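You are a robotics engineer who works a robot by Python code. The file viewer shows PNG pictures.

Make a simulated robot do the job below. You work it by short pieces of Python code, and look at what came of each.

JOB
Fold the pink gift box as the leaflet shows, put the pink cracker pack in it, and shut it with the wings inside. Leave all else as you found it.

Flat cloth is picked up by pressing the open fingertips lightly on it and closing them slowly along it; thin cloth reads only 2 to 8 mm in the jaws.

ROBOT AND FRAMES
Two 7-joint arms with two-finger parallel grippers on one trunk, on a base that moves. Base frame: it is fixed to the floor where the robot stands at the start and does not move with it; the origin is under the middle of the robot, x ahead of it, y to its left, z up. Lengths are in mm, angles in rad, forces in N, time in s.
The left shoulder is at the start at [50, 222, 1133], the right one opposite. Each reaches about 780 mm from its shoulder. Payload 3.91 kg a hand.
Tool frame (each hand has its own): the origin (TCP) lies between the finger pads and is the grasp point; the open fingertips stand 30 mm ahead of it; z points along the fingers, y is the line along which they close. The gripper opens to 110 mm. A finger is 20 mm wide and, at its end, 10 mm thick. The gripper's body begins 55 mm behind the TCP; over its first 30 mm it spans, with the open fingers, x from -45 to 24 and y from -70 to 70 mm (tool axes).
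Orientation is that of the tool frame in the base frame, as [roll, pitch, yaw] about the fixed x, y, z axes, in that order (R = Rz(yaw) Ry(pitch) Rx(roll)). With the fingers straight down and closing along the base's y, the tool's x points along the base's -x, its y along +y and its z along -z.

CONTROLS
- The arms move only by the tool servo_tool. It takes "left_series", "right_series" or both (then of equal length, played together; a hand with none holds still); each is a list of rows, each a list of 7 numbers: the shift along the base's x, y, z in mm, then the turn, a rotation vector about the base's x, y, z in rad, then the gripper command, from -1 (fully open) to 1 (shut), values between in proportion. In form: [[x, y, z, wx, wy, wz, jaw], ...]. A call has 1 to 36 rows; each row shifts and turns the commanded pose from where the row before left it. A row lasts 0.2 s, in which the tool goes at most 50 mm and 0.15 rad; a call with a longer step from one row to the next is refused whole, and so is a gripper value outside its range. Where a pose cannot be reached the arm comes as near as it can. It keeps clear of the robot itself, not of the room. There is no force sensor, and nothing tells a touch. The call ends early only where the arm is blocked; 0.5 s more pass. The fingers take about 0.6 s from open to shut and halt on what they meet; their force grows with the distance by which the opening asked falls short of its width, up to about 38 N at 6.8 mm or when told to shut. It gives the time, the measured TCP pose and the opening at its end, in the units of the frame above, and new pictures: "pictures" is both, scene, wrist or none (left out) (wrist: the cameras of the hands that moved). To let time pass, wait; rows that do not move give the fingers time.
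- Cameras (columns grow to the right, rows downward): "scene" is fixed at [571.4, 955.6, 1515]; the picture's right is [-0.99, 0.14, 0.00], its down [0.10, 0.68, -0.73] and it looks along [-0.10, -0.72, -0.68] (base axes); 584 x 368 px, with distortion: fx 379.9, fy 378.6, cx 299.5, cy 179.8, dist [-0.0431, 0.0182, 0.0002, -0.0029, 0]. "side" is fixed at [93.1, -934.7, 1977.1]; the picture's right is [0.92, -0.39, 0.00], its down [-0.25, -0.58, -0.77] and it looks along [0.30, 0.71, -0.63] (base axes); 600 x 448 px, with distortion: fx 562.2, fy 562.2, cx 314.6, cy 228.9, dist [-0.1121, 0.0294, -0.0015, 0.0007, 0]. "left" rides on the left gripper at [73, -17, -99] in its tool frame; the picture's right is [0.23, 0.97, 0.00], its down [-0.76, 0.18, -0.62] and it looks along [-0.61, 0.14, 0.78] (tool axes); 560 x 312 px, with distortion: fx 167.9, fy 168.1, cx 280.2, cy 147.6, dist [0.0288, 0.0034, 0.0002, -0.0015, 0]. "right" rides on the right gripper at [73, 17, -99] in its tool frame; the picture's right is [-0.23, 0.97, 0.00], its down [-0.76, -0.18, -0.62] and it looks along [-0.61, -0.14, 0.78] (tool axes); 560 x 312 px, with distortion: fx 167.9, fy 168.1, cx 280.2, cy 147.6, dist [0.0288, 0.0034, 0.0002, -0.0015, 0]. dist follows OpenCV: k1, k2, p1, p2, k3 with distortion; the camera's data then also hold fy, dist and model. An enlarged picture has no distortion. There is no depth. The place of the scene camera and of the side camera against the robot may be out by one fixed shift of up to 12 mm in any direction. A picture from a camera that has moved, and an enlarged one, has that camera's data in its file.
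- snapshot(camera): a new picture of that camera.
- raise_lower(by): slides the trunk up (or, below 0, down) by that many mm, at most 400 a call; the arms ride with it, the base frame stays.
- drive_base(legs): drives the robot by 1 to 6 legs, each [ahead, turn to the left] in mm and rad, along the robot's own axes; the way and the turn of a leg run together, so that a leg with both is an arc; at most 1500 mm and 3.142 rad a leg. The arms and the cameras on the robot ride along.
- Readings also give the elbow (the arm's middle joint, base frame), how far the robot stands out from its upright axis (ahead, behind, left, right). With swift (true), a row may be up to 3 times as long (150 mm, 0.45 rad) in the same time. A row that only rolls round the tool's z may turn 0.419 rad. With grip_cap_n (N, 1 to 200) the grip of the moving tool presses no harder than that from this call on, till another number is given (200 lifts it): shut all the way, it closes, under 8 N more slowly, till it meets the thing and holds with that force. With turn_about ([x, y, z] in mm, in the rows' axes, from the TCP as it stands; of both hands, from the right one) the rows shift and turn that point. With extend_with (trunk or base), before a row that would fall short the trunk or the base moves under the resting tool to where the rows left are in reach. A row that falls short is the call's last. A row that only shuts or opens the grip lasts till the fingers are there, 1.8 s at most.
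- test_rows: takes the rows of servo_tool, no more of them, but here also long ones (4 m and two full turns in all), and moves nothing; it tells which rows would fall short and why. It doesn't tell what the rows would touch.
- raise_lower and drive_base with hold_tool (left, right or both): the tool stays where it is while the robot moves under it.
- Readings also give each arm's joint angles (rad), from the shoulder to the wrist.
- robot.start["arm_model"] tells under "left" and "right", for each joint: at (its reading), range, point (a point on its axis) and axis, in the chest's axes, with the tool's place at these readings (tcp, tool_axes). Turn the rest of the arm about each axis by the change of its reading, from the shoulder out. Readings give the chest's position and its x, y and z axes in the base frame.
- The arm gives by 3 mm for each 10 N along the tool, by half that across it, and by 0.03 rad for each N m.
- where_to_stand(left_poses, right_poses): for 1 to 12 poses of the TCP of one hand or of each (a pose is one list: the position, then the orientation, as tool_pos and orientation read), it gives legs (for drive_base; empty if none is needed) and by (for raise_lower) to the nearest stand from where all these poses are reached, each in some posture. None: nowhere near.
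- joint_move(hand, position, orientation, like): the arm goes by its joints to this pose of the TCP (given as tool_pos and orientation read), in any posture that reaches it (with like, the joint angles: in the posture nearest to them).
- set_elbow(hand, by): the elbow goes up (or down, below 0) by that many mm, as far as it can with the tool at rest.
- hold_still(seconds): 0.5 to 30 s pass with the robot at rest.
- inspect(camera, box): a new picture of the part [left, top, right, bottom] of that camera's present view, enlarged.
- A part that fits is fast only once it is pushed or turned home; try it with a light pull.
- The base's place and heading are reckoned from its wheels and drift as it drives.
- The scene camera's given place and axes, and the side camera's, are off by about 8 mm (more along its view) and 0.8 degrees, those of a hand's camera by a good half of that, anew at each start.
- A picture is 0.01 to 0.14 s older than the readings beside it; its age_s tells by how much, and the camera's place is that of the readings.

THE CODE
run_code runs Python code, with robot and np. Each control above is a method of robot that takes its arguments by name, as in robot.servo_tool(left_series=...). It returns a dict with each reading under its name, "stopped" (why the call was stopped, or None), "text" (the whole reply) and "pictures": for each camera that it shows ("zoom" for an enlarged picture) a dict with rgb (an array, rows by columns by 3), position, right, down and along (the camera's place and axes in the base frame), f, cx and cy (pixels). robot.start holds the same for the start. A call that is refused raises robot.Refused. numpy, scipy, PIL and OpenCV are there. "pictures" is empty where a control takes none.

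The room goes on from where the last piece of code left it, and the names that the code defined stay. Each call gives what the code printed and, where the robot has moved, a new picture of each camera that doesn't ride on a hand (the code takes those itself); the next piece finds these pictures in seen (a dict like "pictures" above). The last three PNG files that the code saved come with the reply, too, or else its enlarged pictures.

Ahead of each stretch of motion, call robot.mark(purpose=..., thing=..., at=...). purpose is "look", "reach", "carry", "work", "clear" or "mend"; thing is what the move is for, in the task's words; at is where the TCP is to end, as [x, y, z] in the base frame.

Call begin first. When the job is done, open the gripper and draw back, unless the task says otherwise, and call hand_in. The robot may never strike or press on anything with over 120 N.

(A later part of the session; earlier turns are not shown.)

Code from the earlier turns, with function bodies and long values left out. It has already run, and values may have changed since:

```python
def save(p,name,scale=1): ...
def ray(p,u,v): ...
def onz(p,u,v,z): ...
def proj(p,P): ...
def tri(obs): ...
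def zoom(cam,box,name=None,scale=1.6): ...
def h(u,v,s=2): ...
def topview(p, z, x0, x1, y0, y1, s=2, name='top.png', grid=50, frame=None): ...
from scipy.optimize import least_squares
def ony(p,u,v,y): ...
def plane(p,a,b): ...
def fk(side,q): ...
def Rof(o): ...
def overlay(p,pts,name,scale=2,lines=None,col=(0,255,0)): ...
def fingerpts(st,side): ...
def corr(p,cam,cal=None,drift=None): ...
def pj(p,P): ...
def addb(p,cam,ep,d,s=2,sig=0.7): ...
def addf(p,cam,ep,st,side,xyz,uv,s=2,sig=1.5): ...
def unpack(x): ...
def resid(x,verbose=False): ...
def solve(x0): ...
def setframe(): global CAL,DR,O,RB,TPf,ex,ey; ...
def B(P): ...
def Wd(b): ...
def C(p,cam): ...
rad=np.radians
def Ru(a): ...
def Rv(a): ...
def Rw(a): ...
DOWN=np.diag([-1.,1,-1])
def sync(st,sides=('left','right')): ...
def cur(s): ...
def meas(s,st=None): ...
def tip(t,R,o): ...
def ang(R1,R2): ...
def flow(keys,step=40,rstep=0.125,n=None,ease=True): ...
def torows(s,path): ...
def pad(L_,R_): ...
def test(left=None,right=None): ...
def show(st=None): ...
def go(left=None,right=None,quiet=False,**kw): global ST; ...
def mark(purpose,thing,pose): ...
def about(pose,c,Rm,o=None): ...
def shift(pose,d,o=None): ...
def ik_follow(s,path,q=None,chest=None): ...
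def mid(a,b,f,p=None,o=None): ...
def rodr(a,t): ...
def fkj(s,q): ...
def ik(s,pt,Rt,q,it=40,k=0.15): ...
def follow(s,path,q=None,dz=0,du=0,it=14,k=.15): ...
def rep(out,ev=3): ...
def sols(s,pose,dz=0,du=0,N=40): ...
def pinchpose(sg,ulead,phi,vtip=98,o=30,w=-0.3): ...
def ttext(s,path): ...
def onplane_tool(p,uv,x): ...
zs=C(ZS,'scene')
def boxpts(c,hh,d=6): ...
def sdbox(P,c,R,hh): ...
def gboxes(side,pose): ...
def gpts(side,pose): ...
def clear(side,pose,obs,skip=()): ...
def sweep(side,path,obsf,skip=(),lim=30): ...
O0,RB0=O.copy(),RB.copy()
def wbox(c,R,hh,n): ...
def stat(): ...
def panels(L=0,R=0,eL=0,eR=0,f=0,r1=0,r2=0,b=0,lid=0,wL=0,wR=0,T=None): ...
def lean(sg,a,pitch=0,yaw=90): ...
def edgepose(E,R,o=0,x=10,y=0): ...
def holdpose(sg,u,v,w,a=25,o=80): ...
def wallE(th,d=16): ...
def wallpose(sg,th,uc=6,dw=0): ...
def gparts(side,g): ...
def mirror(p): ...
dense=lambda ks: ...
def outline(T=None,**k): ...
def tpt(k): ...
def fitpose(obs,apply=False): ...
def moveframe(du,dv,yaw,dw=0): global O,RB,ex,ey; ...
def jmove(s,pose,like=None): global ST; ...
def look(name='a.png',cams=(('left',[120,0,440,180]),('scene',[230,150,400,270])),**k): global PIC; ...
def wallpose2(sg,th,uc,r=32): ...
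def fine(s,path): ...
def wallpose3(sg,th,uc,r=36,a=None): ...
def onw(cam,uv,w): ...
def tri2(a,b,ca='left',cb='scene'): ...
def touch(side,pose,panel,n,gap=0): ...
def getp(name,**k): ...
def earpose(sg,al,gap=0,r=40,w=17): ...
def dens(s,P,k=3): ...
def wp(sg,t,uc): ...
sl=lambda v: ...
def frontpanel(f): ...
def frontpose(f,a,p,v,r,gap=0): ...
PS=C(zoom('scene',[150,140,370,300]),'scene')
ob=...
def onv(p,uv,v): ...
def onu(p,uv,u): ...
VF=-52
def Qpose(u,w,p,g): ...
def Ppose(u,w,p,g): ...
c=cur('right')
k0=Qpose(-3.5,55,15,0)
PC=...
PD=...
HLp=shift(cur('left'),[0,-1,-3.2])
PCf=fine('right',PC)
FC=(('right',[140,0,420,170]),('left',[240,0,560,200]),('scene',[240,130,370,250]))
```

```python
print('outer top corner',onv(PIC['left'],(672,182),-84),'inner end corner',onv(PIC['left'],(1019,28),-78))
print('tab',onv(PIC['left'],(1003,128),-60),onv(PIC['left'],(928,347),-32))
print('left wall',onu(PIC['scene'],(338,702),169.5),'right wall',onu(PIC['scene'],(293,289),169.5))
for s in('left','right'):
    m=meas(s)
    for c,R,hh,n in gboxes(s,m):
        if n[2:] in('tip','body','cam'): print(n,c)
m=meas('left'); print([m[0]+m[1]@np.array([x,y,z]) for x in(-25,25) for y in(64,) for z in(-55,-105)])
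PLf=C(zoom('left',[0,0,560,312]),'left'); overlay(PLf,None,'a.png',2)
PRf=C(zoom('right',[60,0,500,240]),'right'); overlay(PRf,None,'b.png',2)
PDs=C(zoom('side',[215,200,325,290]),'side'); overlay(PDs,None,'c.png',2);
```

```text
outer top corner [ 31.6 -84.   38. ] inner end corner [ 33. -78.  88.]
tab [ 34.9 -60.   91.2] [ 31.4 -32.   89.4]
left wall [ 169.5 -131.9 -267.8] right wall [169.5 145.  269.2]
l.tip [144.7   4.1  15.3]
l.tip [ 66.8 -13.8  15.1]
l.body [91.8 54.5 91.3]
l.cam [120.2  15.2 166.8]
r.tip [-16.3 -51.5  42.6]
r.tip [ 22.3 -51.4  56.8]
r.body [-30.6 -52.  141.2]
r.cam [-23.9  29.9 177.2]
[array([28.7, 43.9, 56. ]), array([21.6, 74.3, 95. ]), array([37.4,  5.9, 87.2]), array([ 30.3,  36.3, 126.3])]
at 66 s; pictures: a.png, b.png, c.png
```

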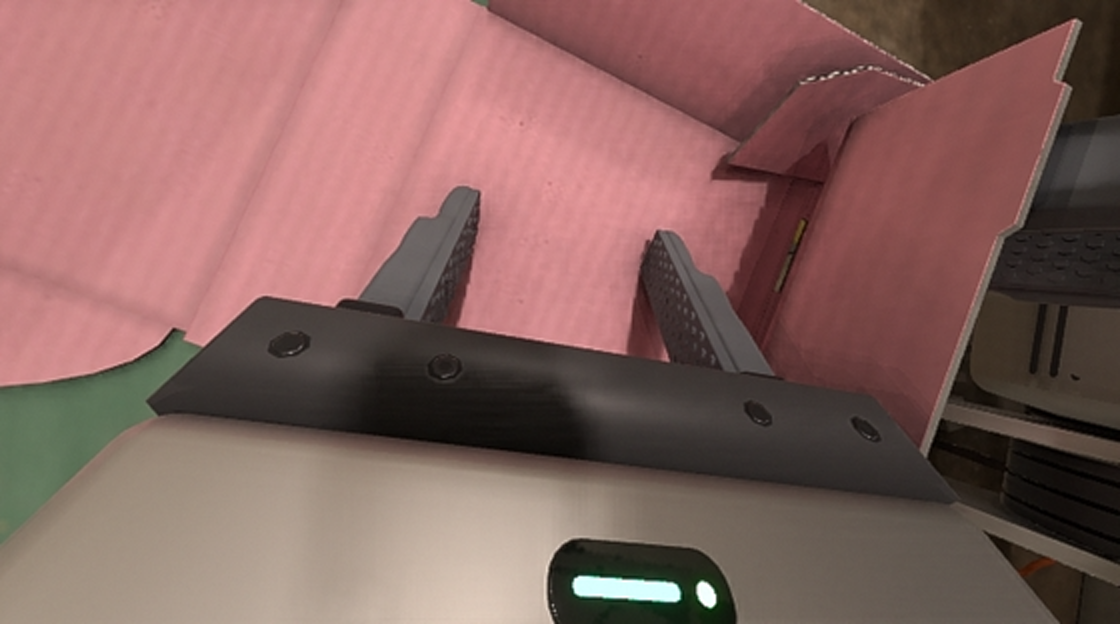

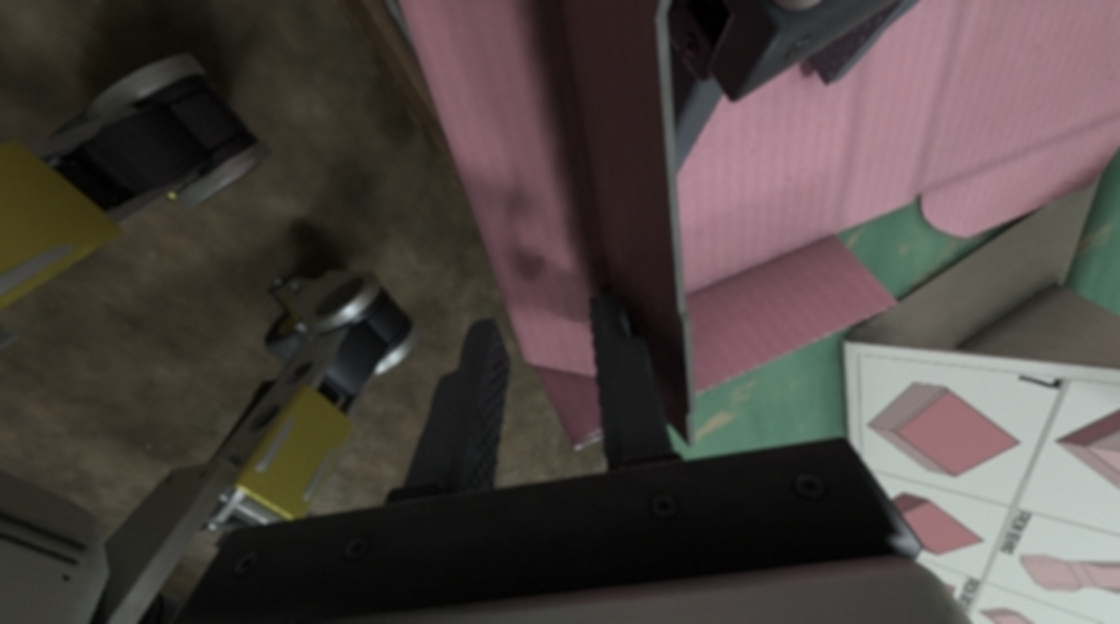

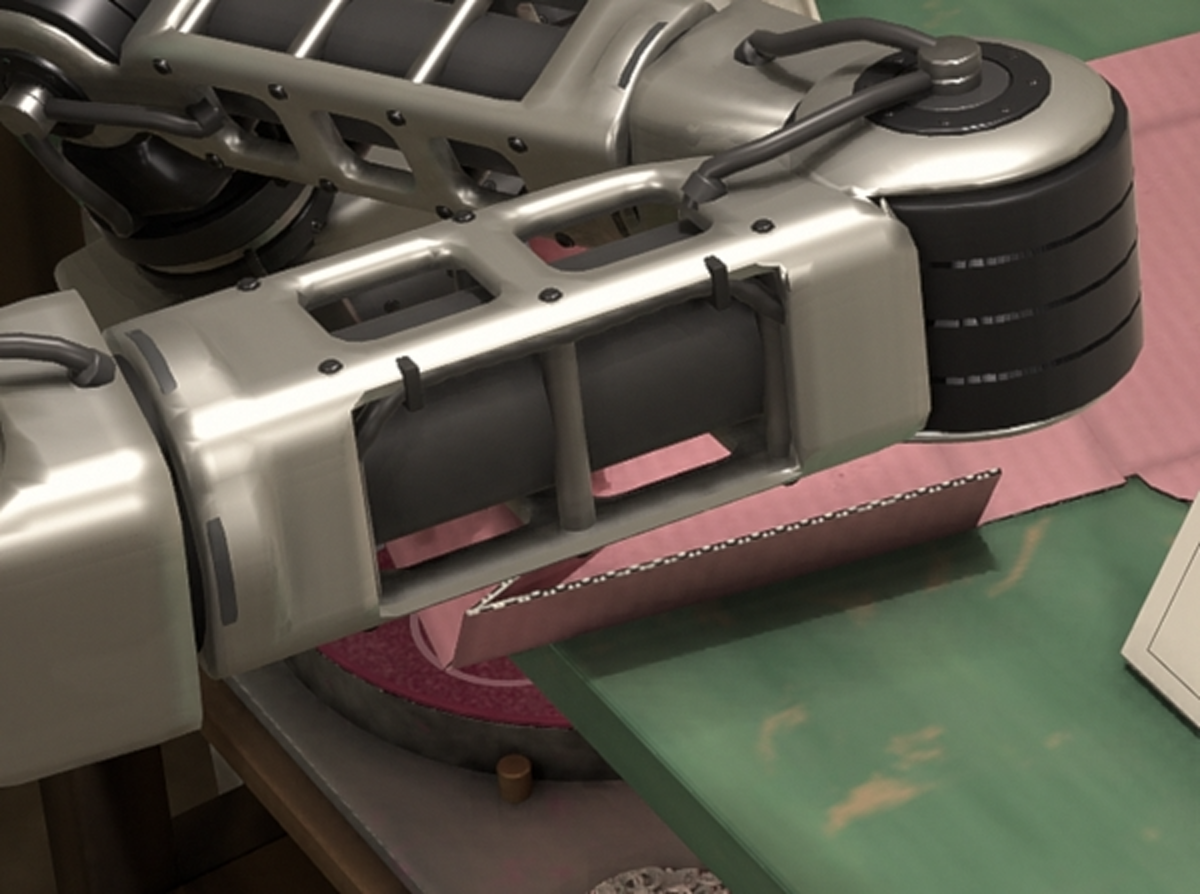

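```python
PBk=[Qpose(26,49,20,28),Qpose(16,53,19,22),Qpose(4,56,17,15),Qpose(-10,58,14,8),Qpose(-25,60,11,0),Qpose(-40,62,9,0),Qpose(-50,64,8,0)]
print(ttext('right',PBk))
mark('mend','pink gift box (let the front wall spring back)',PBk[-1])
go(right=fine('right',PBk))
look(cams=(('right',[140,0,460,180]),('left',[200,0,560,200]),('scene',[240,130,370,250])),L=80,eL=80,R=80,eR=80,f=68,r1=-5,r2=-5)
```

```text
every row is in reach
left tip [107.5 -12.7   5.4] err [ 2.  -0.5  5.7] roterr(mrad) [-10.5  -6.9   2.9] open 69.9 q [1.25, 0.7, -1.56, 1.82, -1.5, 0.85, -0.59] elbow [-114.3  334.1  219.1]
right tip [-59.6 -51.9  63.8] err [ 0.2 -0.1  1.1] roterr(mrad) [ 5.  -5.   3.9] open 0.0 q [1.52, 0.13, -1.6, 2.25, -1.74, 1.67, 0.77] elbow [  97.2 -271.5  280.8]
t 67.6 chest [-296.5 -117.6  296.3] stopped None
at 68 s; pictures: scene, side, v0.png, v1.png, v2.png
```

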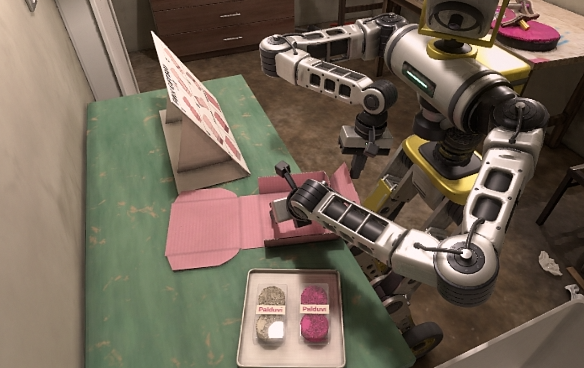

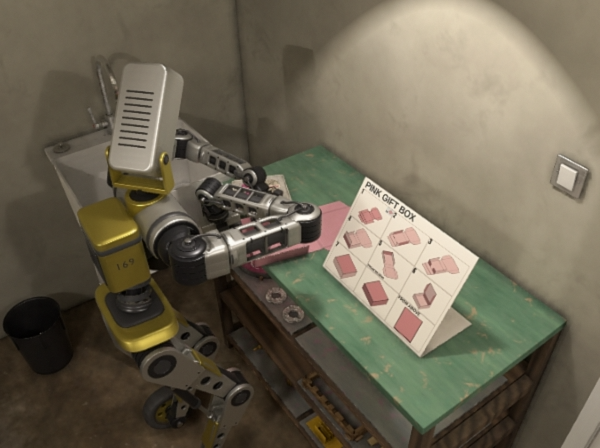

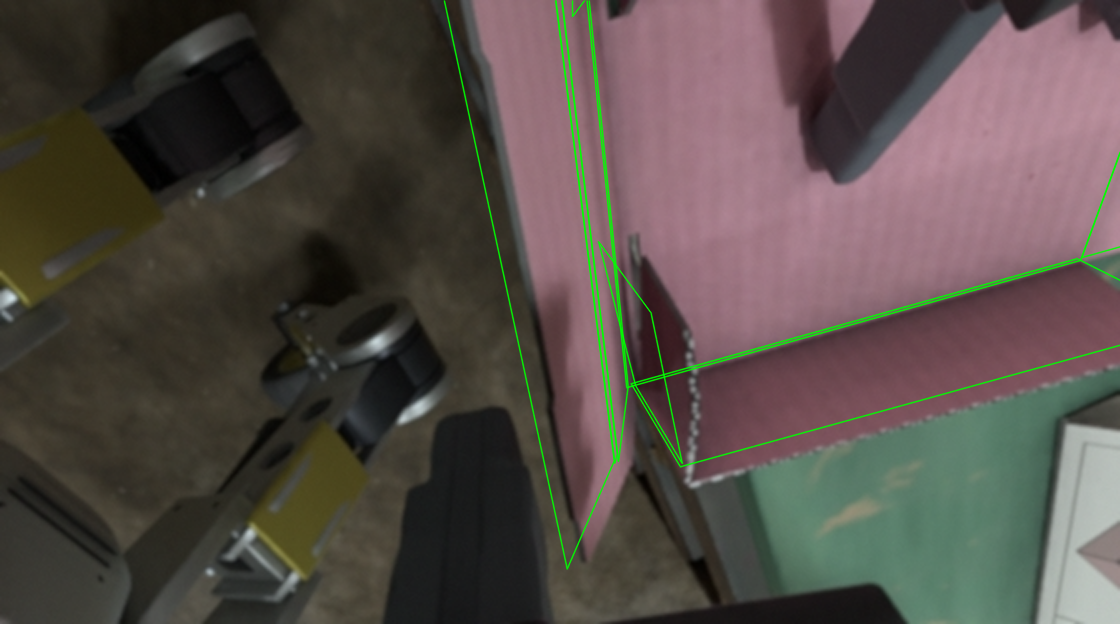

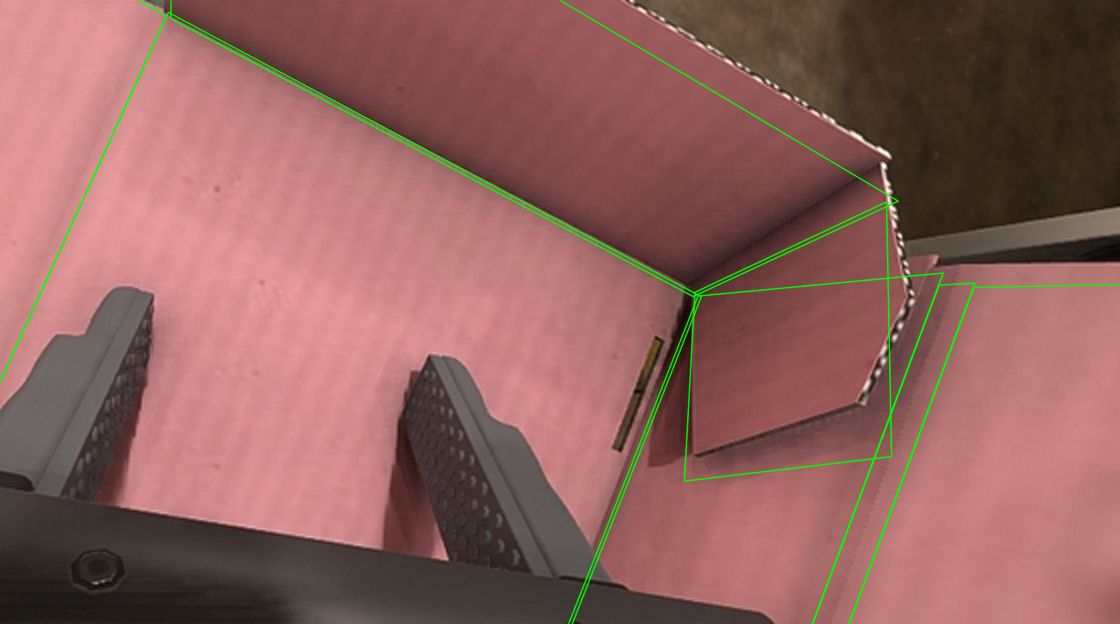

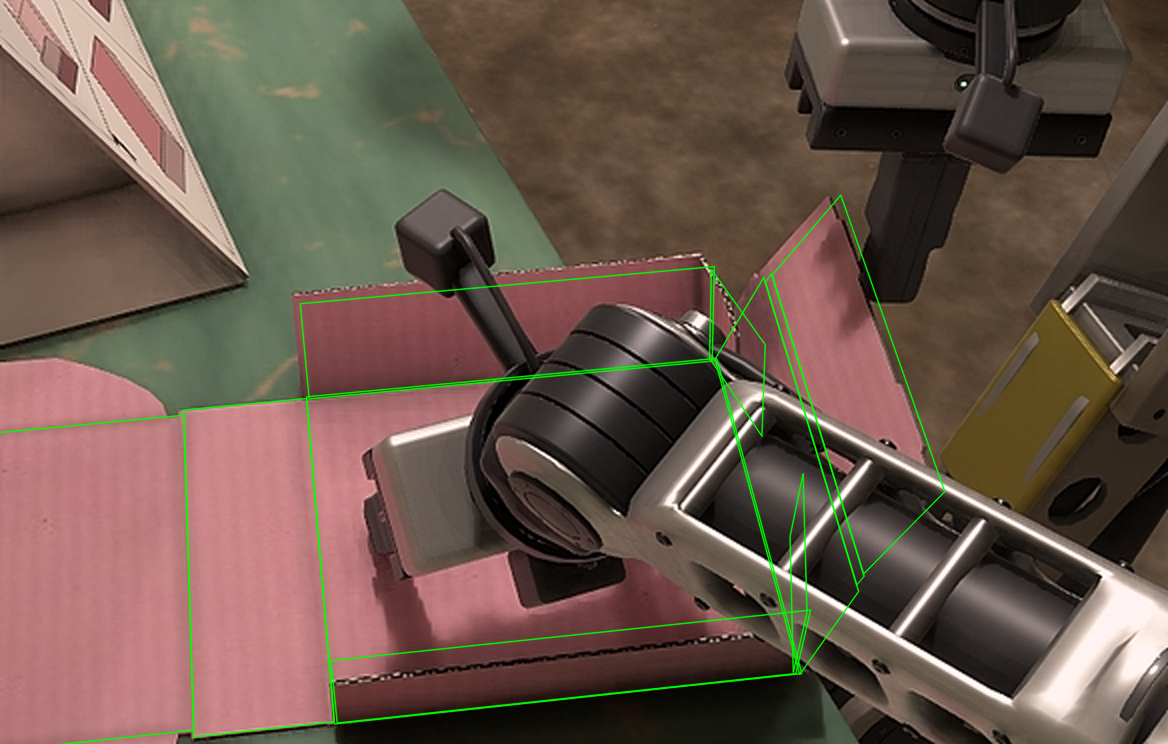

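```python
for nm,a,b in(('ear tip top',(863,403),(645,262)),('ear peak',(911,298),(692,340)),('wall top front',(889,155),(690,485)),('outer top corner',(936,256),(627,468))):
    print(nm,tri2(a,b,'left','right'))
print('ear tip bottom',onv(PIC['left'],(696,454),-29))
def wallang(p,uv,sg,u=169.5):
    f=lambda a:(pj(p,Wd([u,sg*(84+47*np.cos(rad(a[0]))),-.75+47*np.sin(rad(a[0]))]))[0]-np.array(h(*uv)))
    r=least_squares(f,[80.]); return r.x[0].round(1),r.fun.round(1)
print(wallang(PIC['scene'],(335,683),1),wallang(PIC['scene'],(293,294),-1),wallang(PIC['left'],(889,155),-1,0))
fitpose([(PIC['left'],sl(-63.8),(658,339)),(PIC['left'],sl(-27.4),(617,450)),(PIC['scene'],tpt('backL'),(192,737)),(PIC['scene'],tpt('backR'),(181,410)),(PIC['scene'],tpt('H'),(335,722))],True)
```

```text
ear tip top (array([ -4.2, -34.5,  47.7]), [9.9, 9.9])
ear peak (array([  4.5, -53.6,  55.4]), [8.3, 8.3])
wall top front (array([   3.9, -101.8,   43.7]), [0.0, 0.0])
outer top corner (array([-16.7, -87.4,  43.8]), [0.4, 0.4])
ear tip bottom [  5.  -29.   26.2]
(np.float64(70.3), array([-1.2,  0.1])) (np.float64(70.8), array([ 3. , -0.2])) (np.float64(62.0), array([ 1.5, -0.8]))
du,dv,yaw(deg) [1.37, -2.69, 0.77] res 2.0
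at 68 s; pictures: none, as the robot has not moved
```

```python
STATE=dict(L=71,eL=88,R=71,eR=88,f=72,r1=-5,r2=-5)
c=cur('right'); Rp=lean(-1,12,2)
def Epose(u,v,w,R=Rp): return edgepose([u,v,w],R,0)
ks=[c,Epose(-48,-100,52,lean(-1,6,5)),Epose(-14,-112,40),Epose(16,-105,34)]
pr=flow(ks,step=26); push=[Epose(20,-96,34),Epose(20,-88,35),Epose(20,-83.5,35)]
sweep('right',dens('right',pr),stat()+panels(**STATE)+gboxes('left',cur('left')))
sweep('right',push,stat()+gboxes('left',cur('left')))
print(ttext('right',pr+push))
mark('mend','pink gift box (press the right side wall upright again)',push[-1])
go(right=fine('right',pr+push))
WC=(('right',[140,0,460,180]),('left',[200,0,560,200]),('scene',[240,130,370,250]))
look(cams=WC,L=71,eL=88,R=91,eR=88,f=72,r1=-5,r2=-5)
```

```text
right {'wallR': (6.9, 'r.tip', 'wallR', 20), 'earR': (9.6, 'r.tip', 'earR', 20), 'outer': (24.6, 'r.tip', 'outer', 12), 'rim': (25.4, 'r.tip', 'rim', 9), 'inner': (6.0, 'r.finger', 'inner', 6)}
right {}
every row is in reach
left tip [105.8 -11.5   5.4] err [ 1.9 -0.5  5.7] roterr(mrad) [-12.1  -4.7   2. ] open 69.9 q [1.25, 0.7, -1.56, 1.82, -1.5, 0.85, -0.6] elbow [-111.1  338.4  219.1]
right tip [ 20.9 -92.2  32.8] err [ 0.8  1.  -0.1] roterr(mrad) [ 2.7 -2.8  4.3] open 0.0 q [1.4, 0.64, -1.59, 2.27, -1.85, 1.37, 0.29] elbow [  74.7 -420.7  252.3]
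t 70.0 chest [-299.3 -110.8  296.3] stopped None
at 70 s; pictures: scene, side, v0.png, v1.png, v2.png
```

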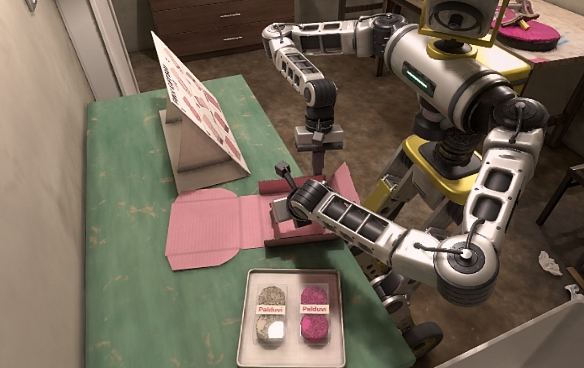

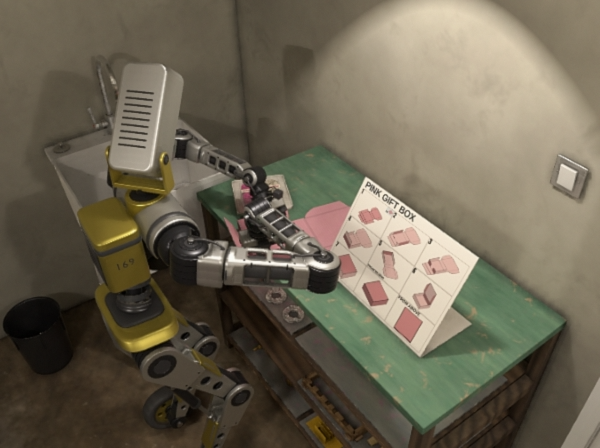

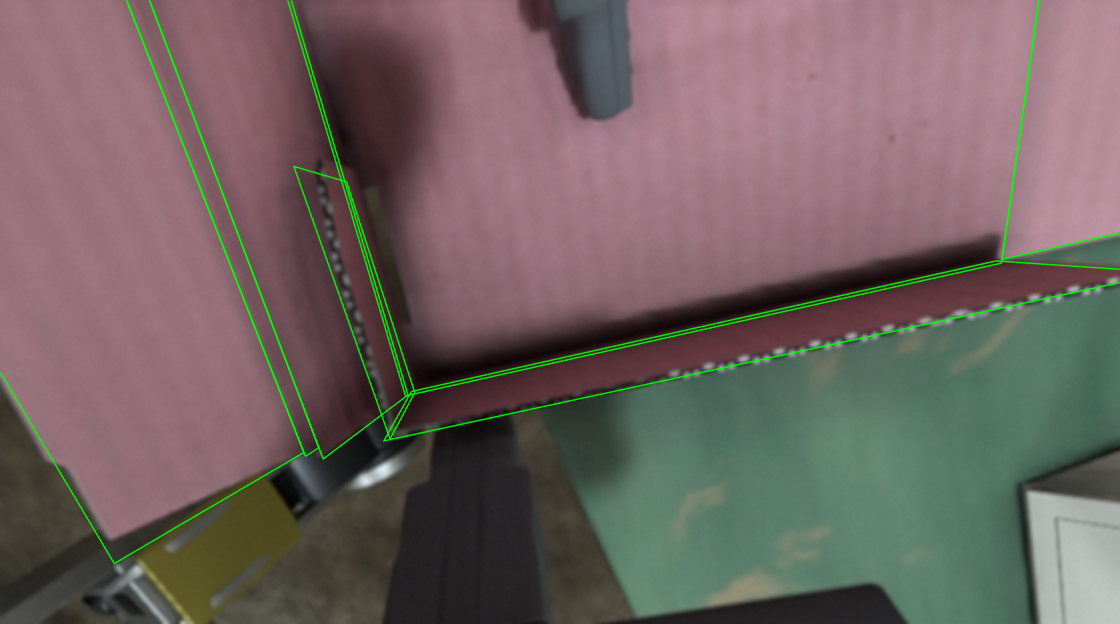

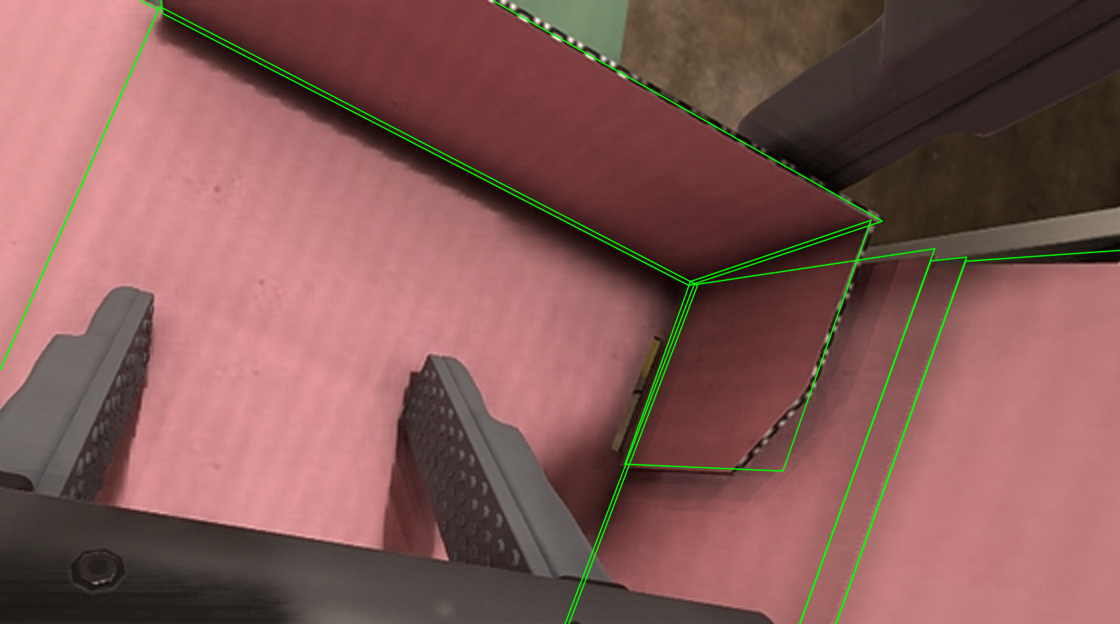

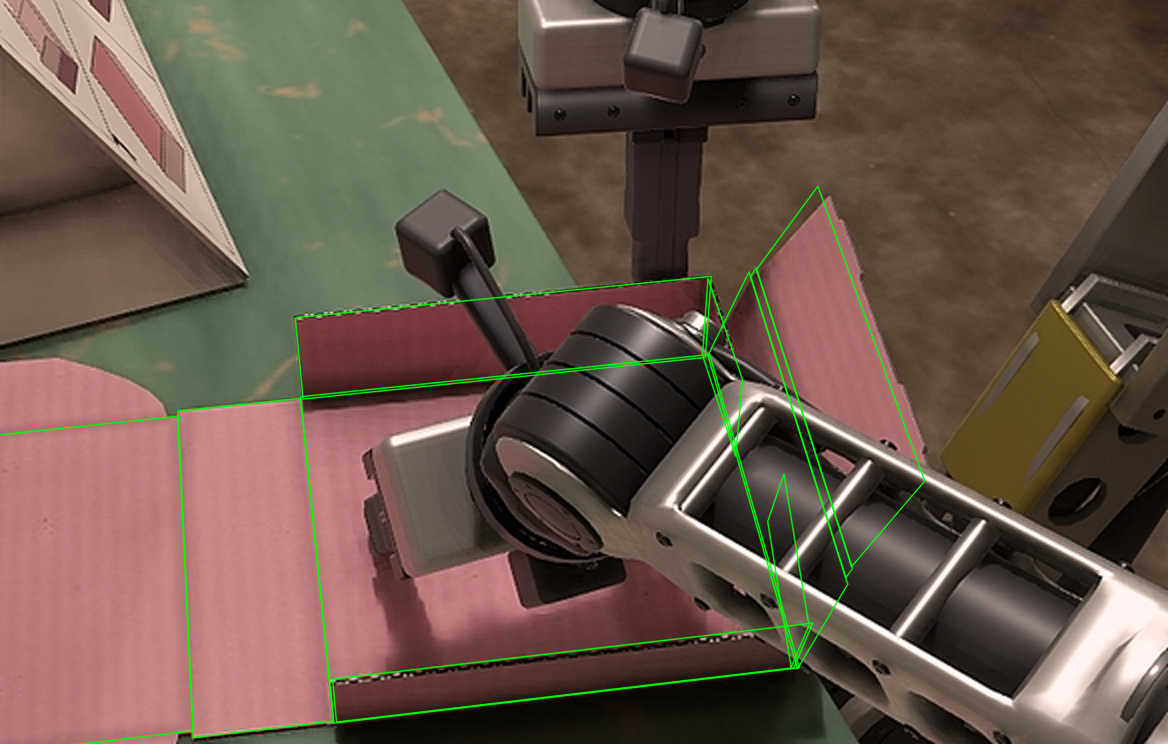

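```python
VF=-32
STATE=dict(L=71,eL=88,R=85,eR=88,f=72,r1=-8,r2=-8)
cr=cur('right'); cl=cur('left')
preF=Qpose(-58,78,8,0)
pr=flow([cr,Epose(16,-104,38),Epose(-20,-112,50,lean(-1,8,3)),Epose(-64,-92,68,lean(-1,4,6)),preF],step=26)
R180=Rw(180)@DOWN; UL=122
GL0=tip([UL,96,8],R180,27); GL1=tip([UL,83.9,8],R180,0)
k1=shift(cl,[0,2,22],o=60); k2=tip([112,40,66],mid(cl,GL0,.5)[1],40); k3=shift(GL0,[0,-1,62]); 
pl=[cl,cl]+flow([cl,k1,k2,k3,shift(GL0,[0,0,24]),GL0],step=28)
pl,pr=pad(pl,pr); print(len(pl))
dl,dr_=dens('left',pl),dens('right',pr)
sweep('left',dl,lambda i:stat()+panels(**STATE)+gboxes('right',dr_[i])); sweep('right',dr_[3:],stat()+panels(**STATE))
test(pl,pr); rep(follow('left',pl),3)
```

```text
18
left {'table': (-4.8, 'l.tip', 'table', 0), 'base': (-0.5, 'l.tip', 'base', 0), 'wallL': (3.5, 'l.tip', 'wallL', 53), 'earL': (25.2, 'l.body', 'earL', 0), 'back': (21.8, 'l.tip', 'back', 0)}
right {'wallR': (12.8, 'r.tip', 'wallR', 0), 'earR': (14.5, 'r.tip', 'earR', 0), 'outer': (24.4, 'r.tip', 'outer', 0), 'rim': (28.8, 'r.tip', 'rim', 3), 'inner': (12.0, 'r.tip', 'inner', 14)}
every row is in reach
0 [1.24, 0.69, -1.57, 1.81, -1.51, 0.85, -0.59] err 0.0 elbow [-111.8  336.7  219.1] margin 0.7
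3 [1.32, 0.71, -1.56, 1.87, -1.52, 0.9, -0.43] err 0.0 elbow [-111.   341.9  238.5] margin 0.64
6 [1.46, 0.71, -1.59, 1.93, -1.61, 1.05, 0.06] err 0.0 elbow [-104.8  342.5  270.2] margin 0.59
9 [1.55, 0.67, -1.61, 1.9, -1.62, 1.21, 0.43] err 0.0 elbow [-94.9 335.2 290.5] margin 0.62
12 [1.61, 0.62, -1.65, 1.79, -1.57, 1.38, 0.71] err 0.0 elbow [-83.3 323.7 304.2] margin 0.63
15 [1.64, 0.55, -1.73, 1.68, -1.53, 1.44, 0.91] err 0.0 elbow [-69.8 308.4 310.8] margin 0.57
17 [1.56, 0.53, -1.78, 1.65, -1.6, 1.36, 0.91] err 0.0 elbow [-67.1 305.4 289.2] margin 0.65
at 70 s; pictures: scene, side
```

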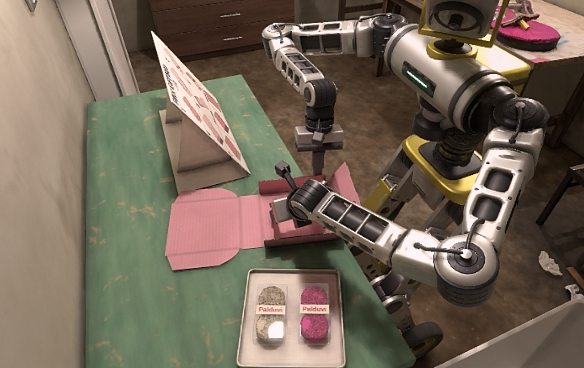

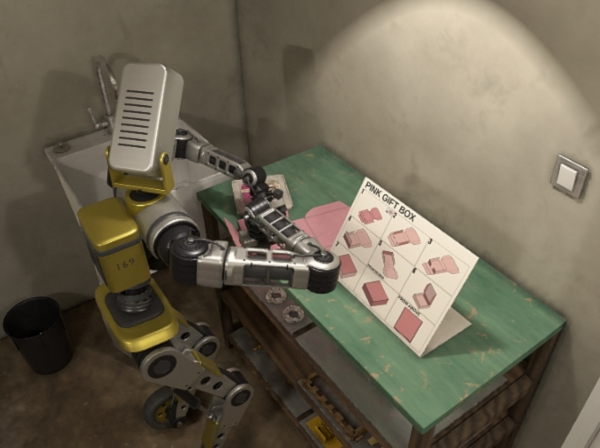

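```python
mark('mend','pink gift box (hold it by the left side wall instead)',GL1)
go(pl,pr)
WC=(('right',[140,0,460,180]),('left',[120,0,440,180]),('scene',[220,130,380,270]))
look(cams=WC,**STATE)
```

```text
left tip [121.8  95.4   8.1] err [-0.2 -0.5  0.1] roterr(mrad) [-1.6 -1.   1.2] open 27.5 q [1.53, 0.54, -1.74, 1.66, -1.62, 1.38, 0.91] elbow [-68.2 308.7 282. ]
right tip [-67.1 -31.6  77.7] err [0.9 0.4 1.1] roterr(mrad) [-0.   4.   2.4] open 0.0 q [1.55, 0.06, -1.57, 2.19, -1.69, 1.68, 0.76] elbow [  87.7 -253.6  291.1]
t 74.1 chest [-298.2 -110.1  296.5] stopped None
at 74 s; pictures: scene, side, v0.png, v1.png, v2.png
```

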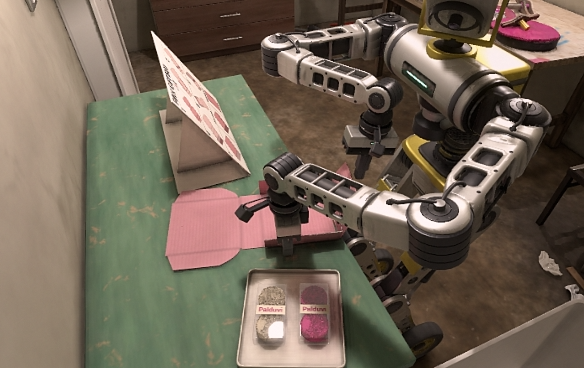

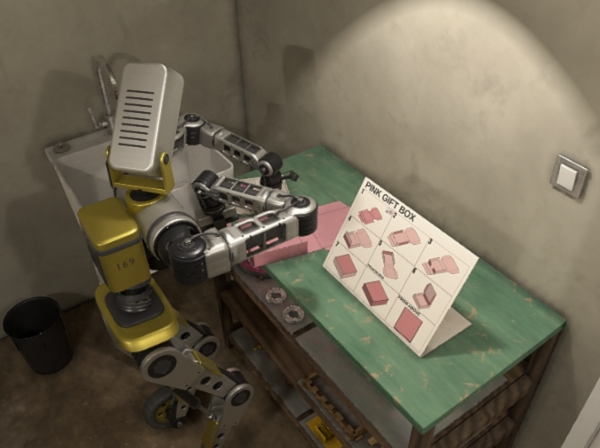

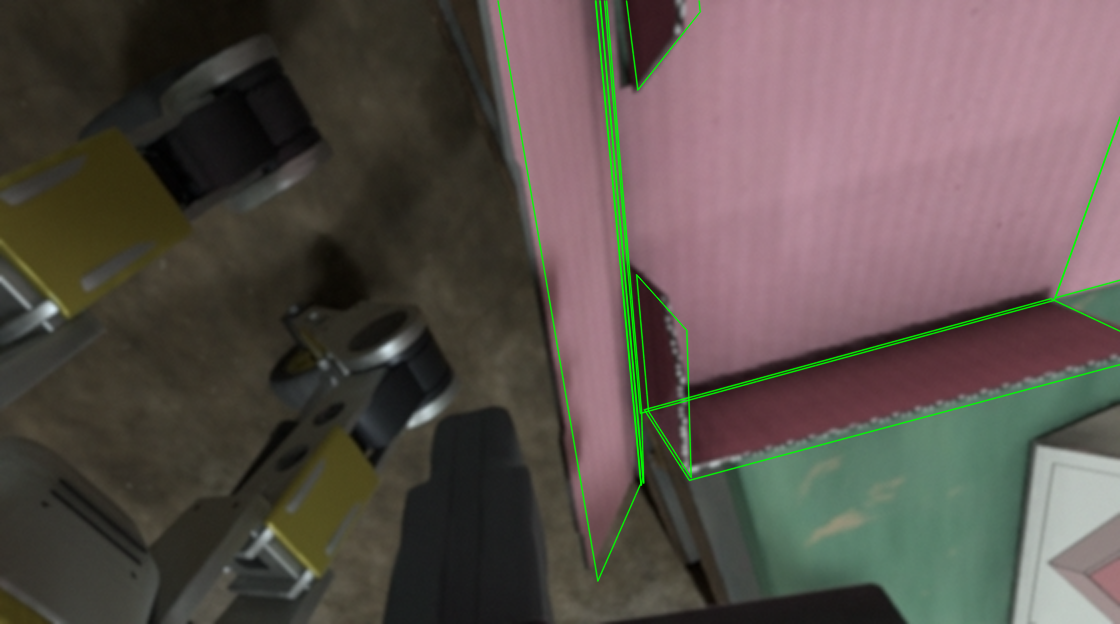

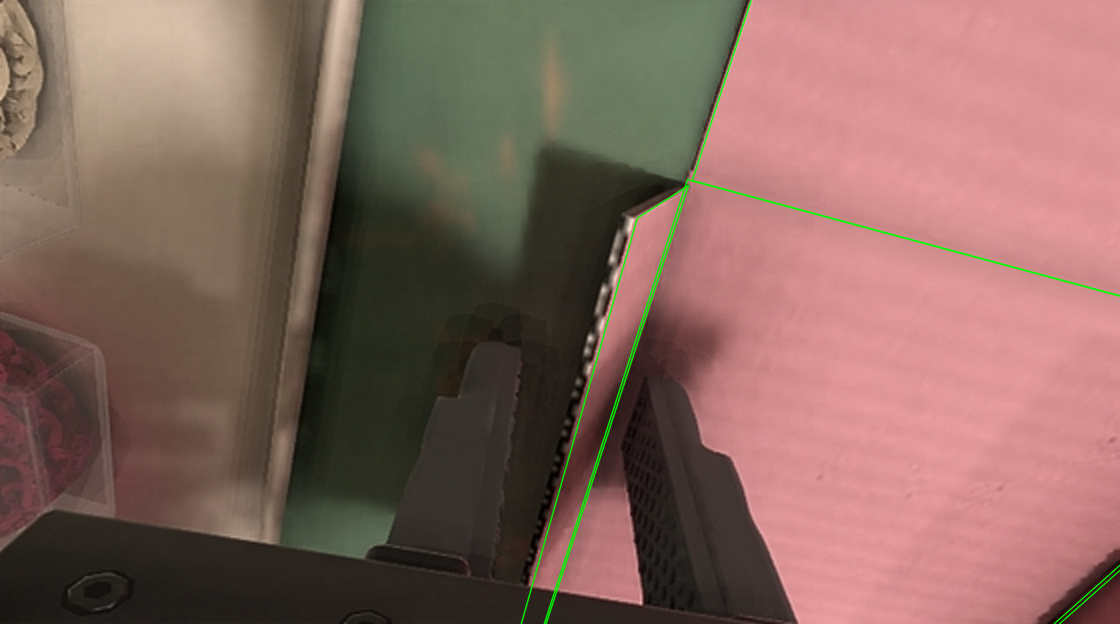

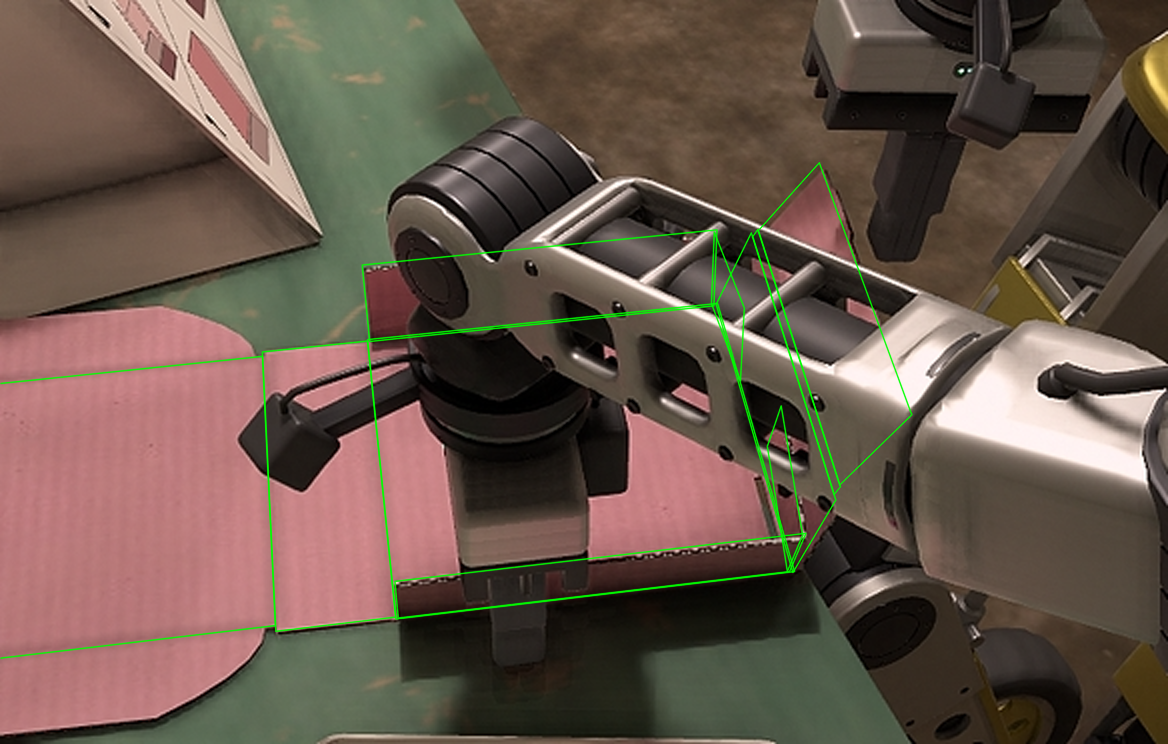

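```python
P=[tip([UL,v,8],R180,g) for v,g in((93,22),(90,16),(87,10),(84.6,5),(84,0),(84,0))]
mark('work','pink gift box (hold the left side wall upright)',P[-1])
go(left=P)
STATE=dict(L=90,eL=88,R=88,eR=88,f=72,r1=-11,r2=-11)
WC=(('right',[140,0,460,180]),('left',[120,0,560,250]),('scene',[240,130,380,260]))
look(cams=WC,**STATE)
```

```text
left tip [122.4  83.5   8.4] err [ 0.3 -0.5  0.4] roterr(mrad) [ 0.6 -1.   1.2] open 1.1 q [1.53, 0.51, -1.74, 1.66, -1.63, 1.39, 0.94] elbow [-65.  298.9 283.6]
right tip [-67.1 -31.7  77.7] err [0.9 0.3 1.1] roterr(mrad) [-0.   4.   2.4] open 0.0 q [1.55, 0.06, -1.57, 2.19, -1.69, 1.68, 0.76] elbow [  87.7 -253.6  291.1]
t 75.6 chest [-298.2 -110.2  296.5] stopped None
at 76 s; pictures: scene, side, v0.png, v1.png, v2.png
```

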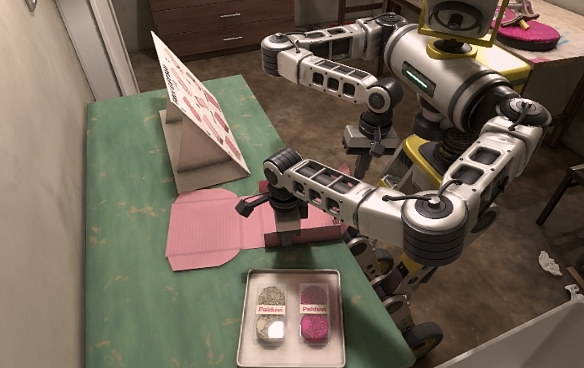

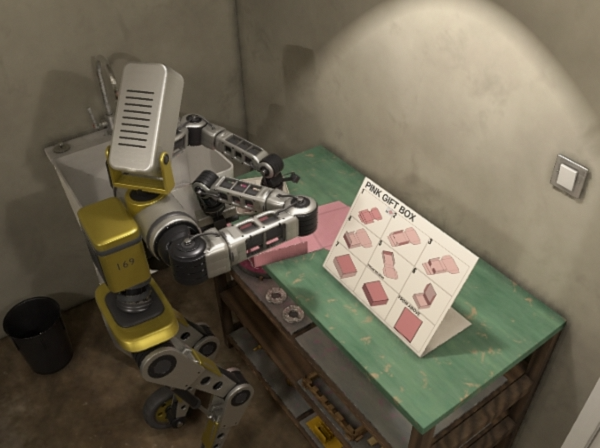

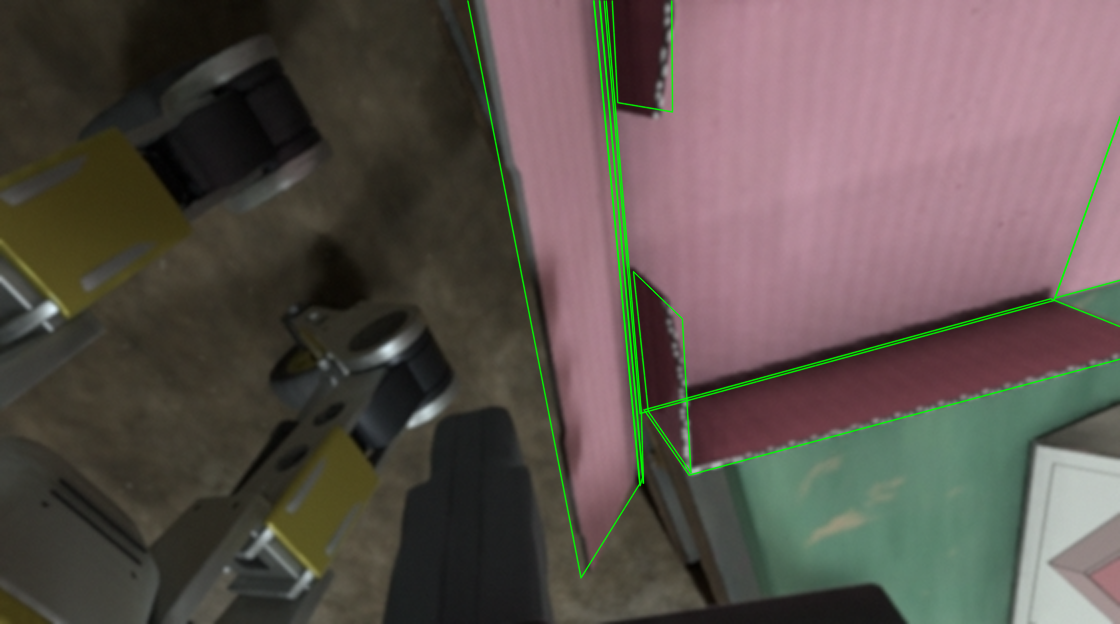

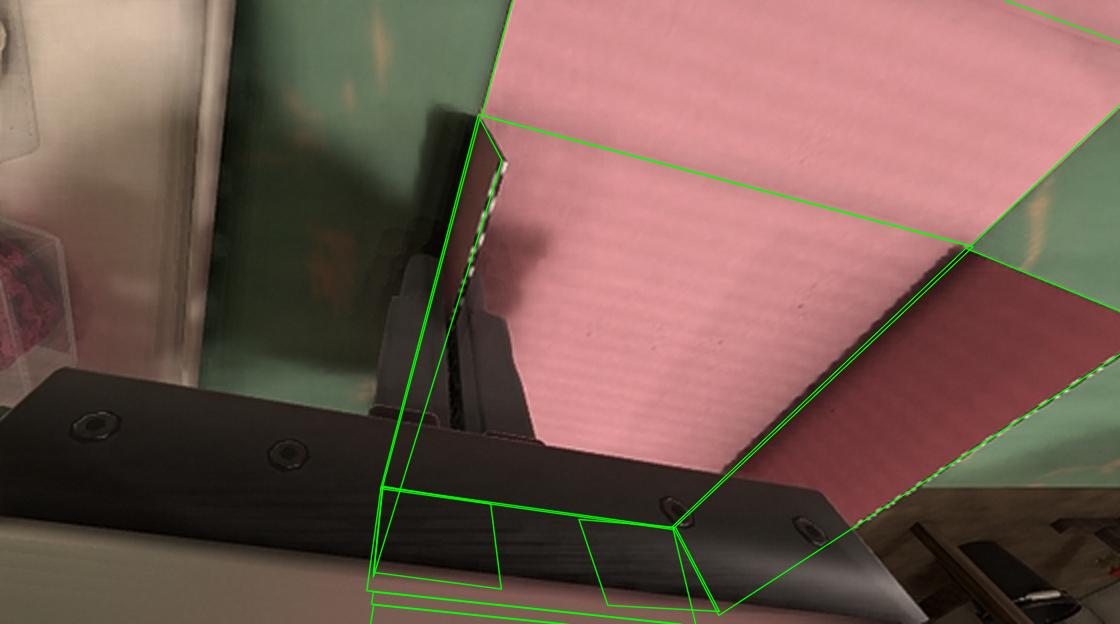

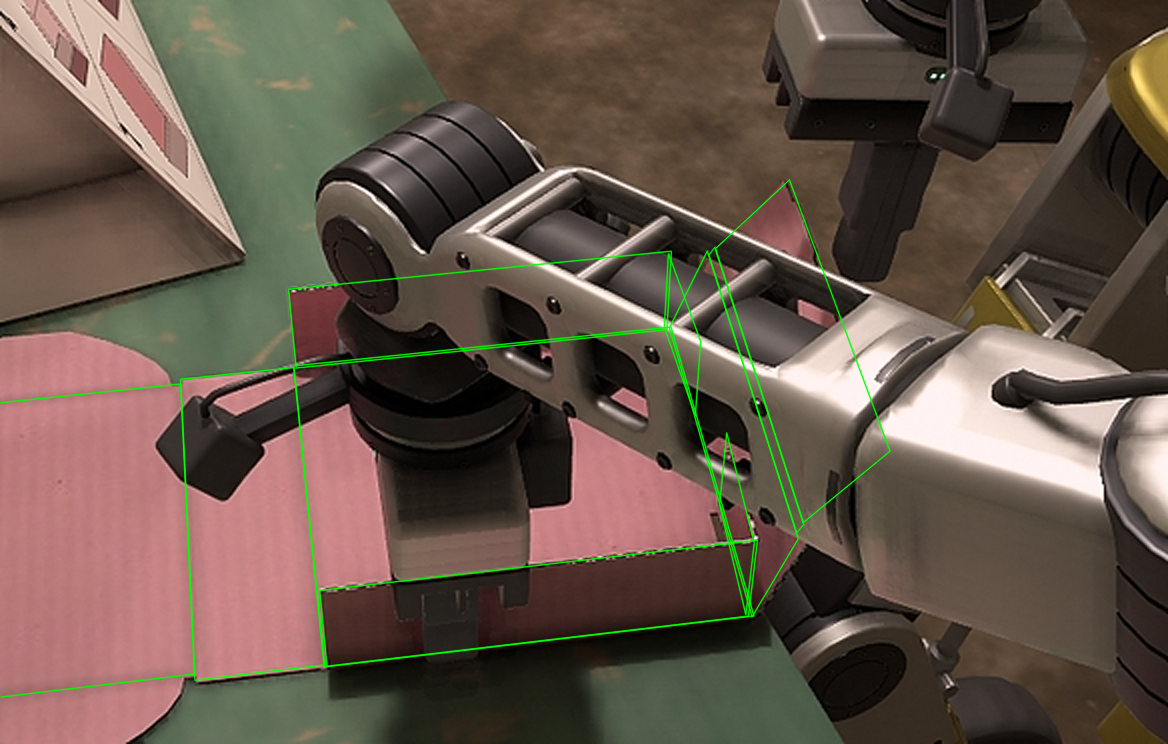

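```python
PC=[Qpose(-42,76,12,0),Qpose(-27,79,16,4),Qpose(-12,82,19,11),Qpose(2.5,82,21,18),Qpose(13.5,79,21,25),Qpose(22,73.5,21,32)]
PC2=[Qpose(28.5,65.5,21,33),Ppose(22.5,55,21,33),Ppose(24,47.5,21,33),Ppose(24,41,20,32)]
PD=[Ppose(22.5,35,17,28.5),Ppose(20,31,14,25),Ppose(17,28,11,21.5),Ppose(14,26,8,18),Ppose(11,24,5,14.5),Ppose(8,22.5,2,11),Ppose(5.5,21,0,8)]
sweep('right',PC+PC2+PD,stat()+gboxes('left',cur('left')),lim=70)
sweep('left',[cur('left')]*10,lambda i:[p for p in panels(f=92,r1=10*i,r2=10*i) if p[3]=='inner'],lim=99)
print(ttext('right',PC+PC2+PD))
mark('work','pink gift box (roll the inner front wall over the ears)',PC[-1])
go(right=fine('right',PC))
WC=(('right',[140,0,460,180]),('side',[215,200,325,290]),('scene',[290,150,370,250]))
look(cams=WC,L=90,eL=89,R=88,eR=89,f=90,r1=25,r2=20)
```

```text
right {'table': (23.0, 'r.tip', 'table', 16), 'l': (35.5, 'r.cam', 'l.box', 16)}
left {'inner': (42.8, 'l.box', 'inner', 3)}
every row is in reach
left tip [122.9  83.6   8.4] err [ 0.8 -0.4  0.4] roterr(mrad) [ 0.6 -1.   4.2] open 1.1 q [1.53, 0.51, -1.74, 1.66, -1.63, 1.39, 0.94] elbow [-65.  298.9 283.6]
right tip [ -1.3 -31.1  64.4] err [0.8 1.  0.2] roterr(mrad) [-2.  -5.1  1.4] open 32.0 q [1.61, 0.09, -1.7, 2.16, -1.89, 1.7, 0.71] elbow [  89.3 -262.3  304.8]
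t 77.2 chest [-298.1 -110.3  296.5] stopped None
at 77 s; pictures: scene, side, v0.png, v1.png, v2.png
```

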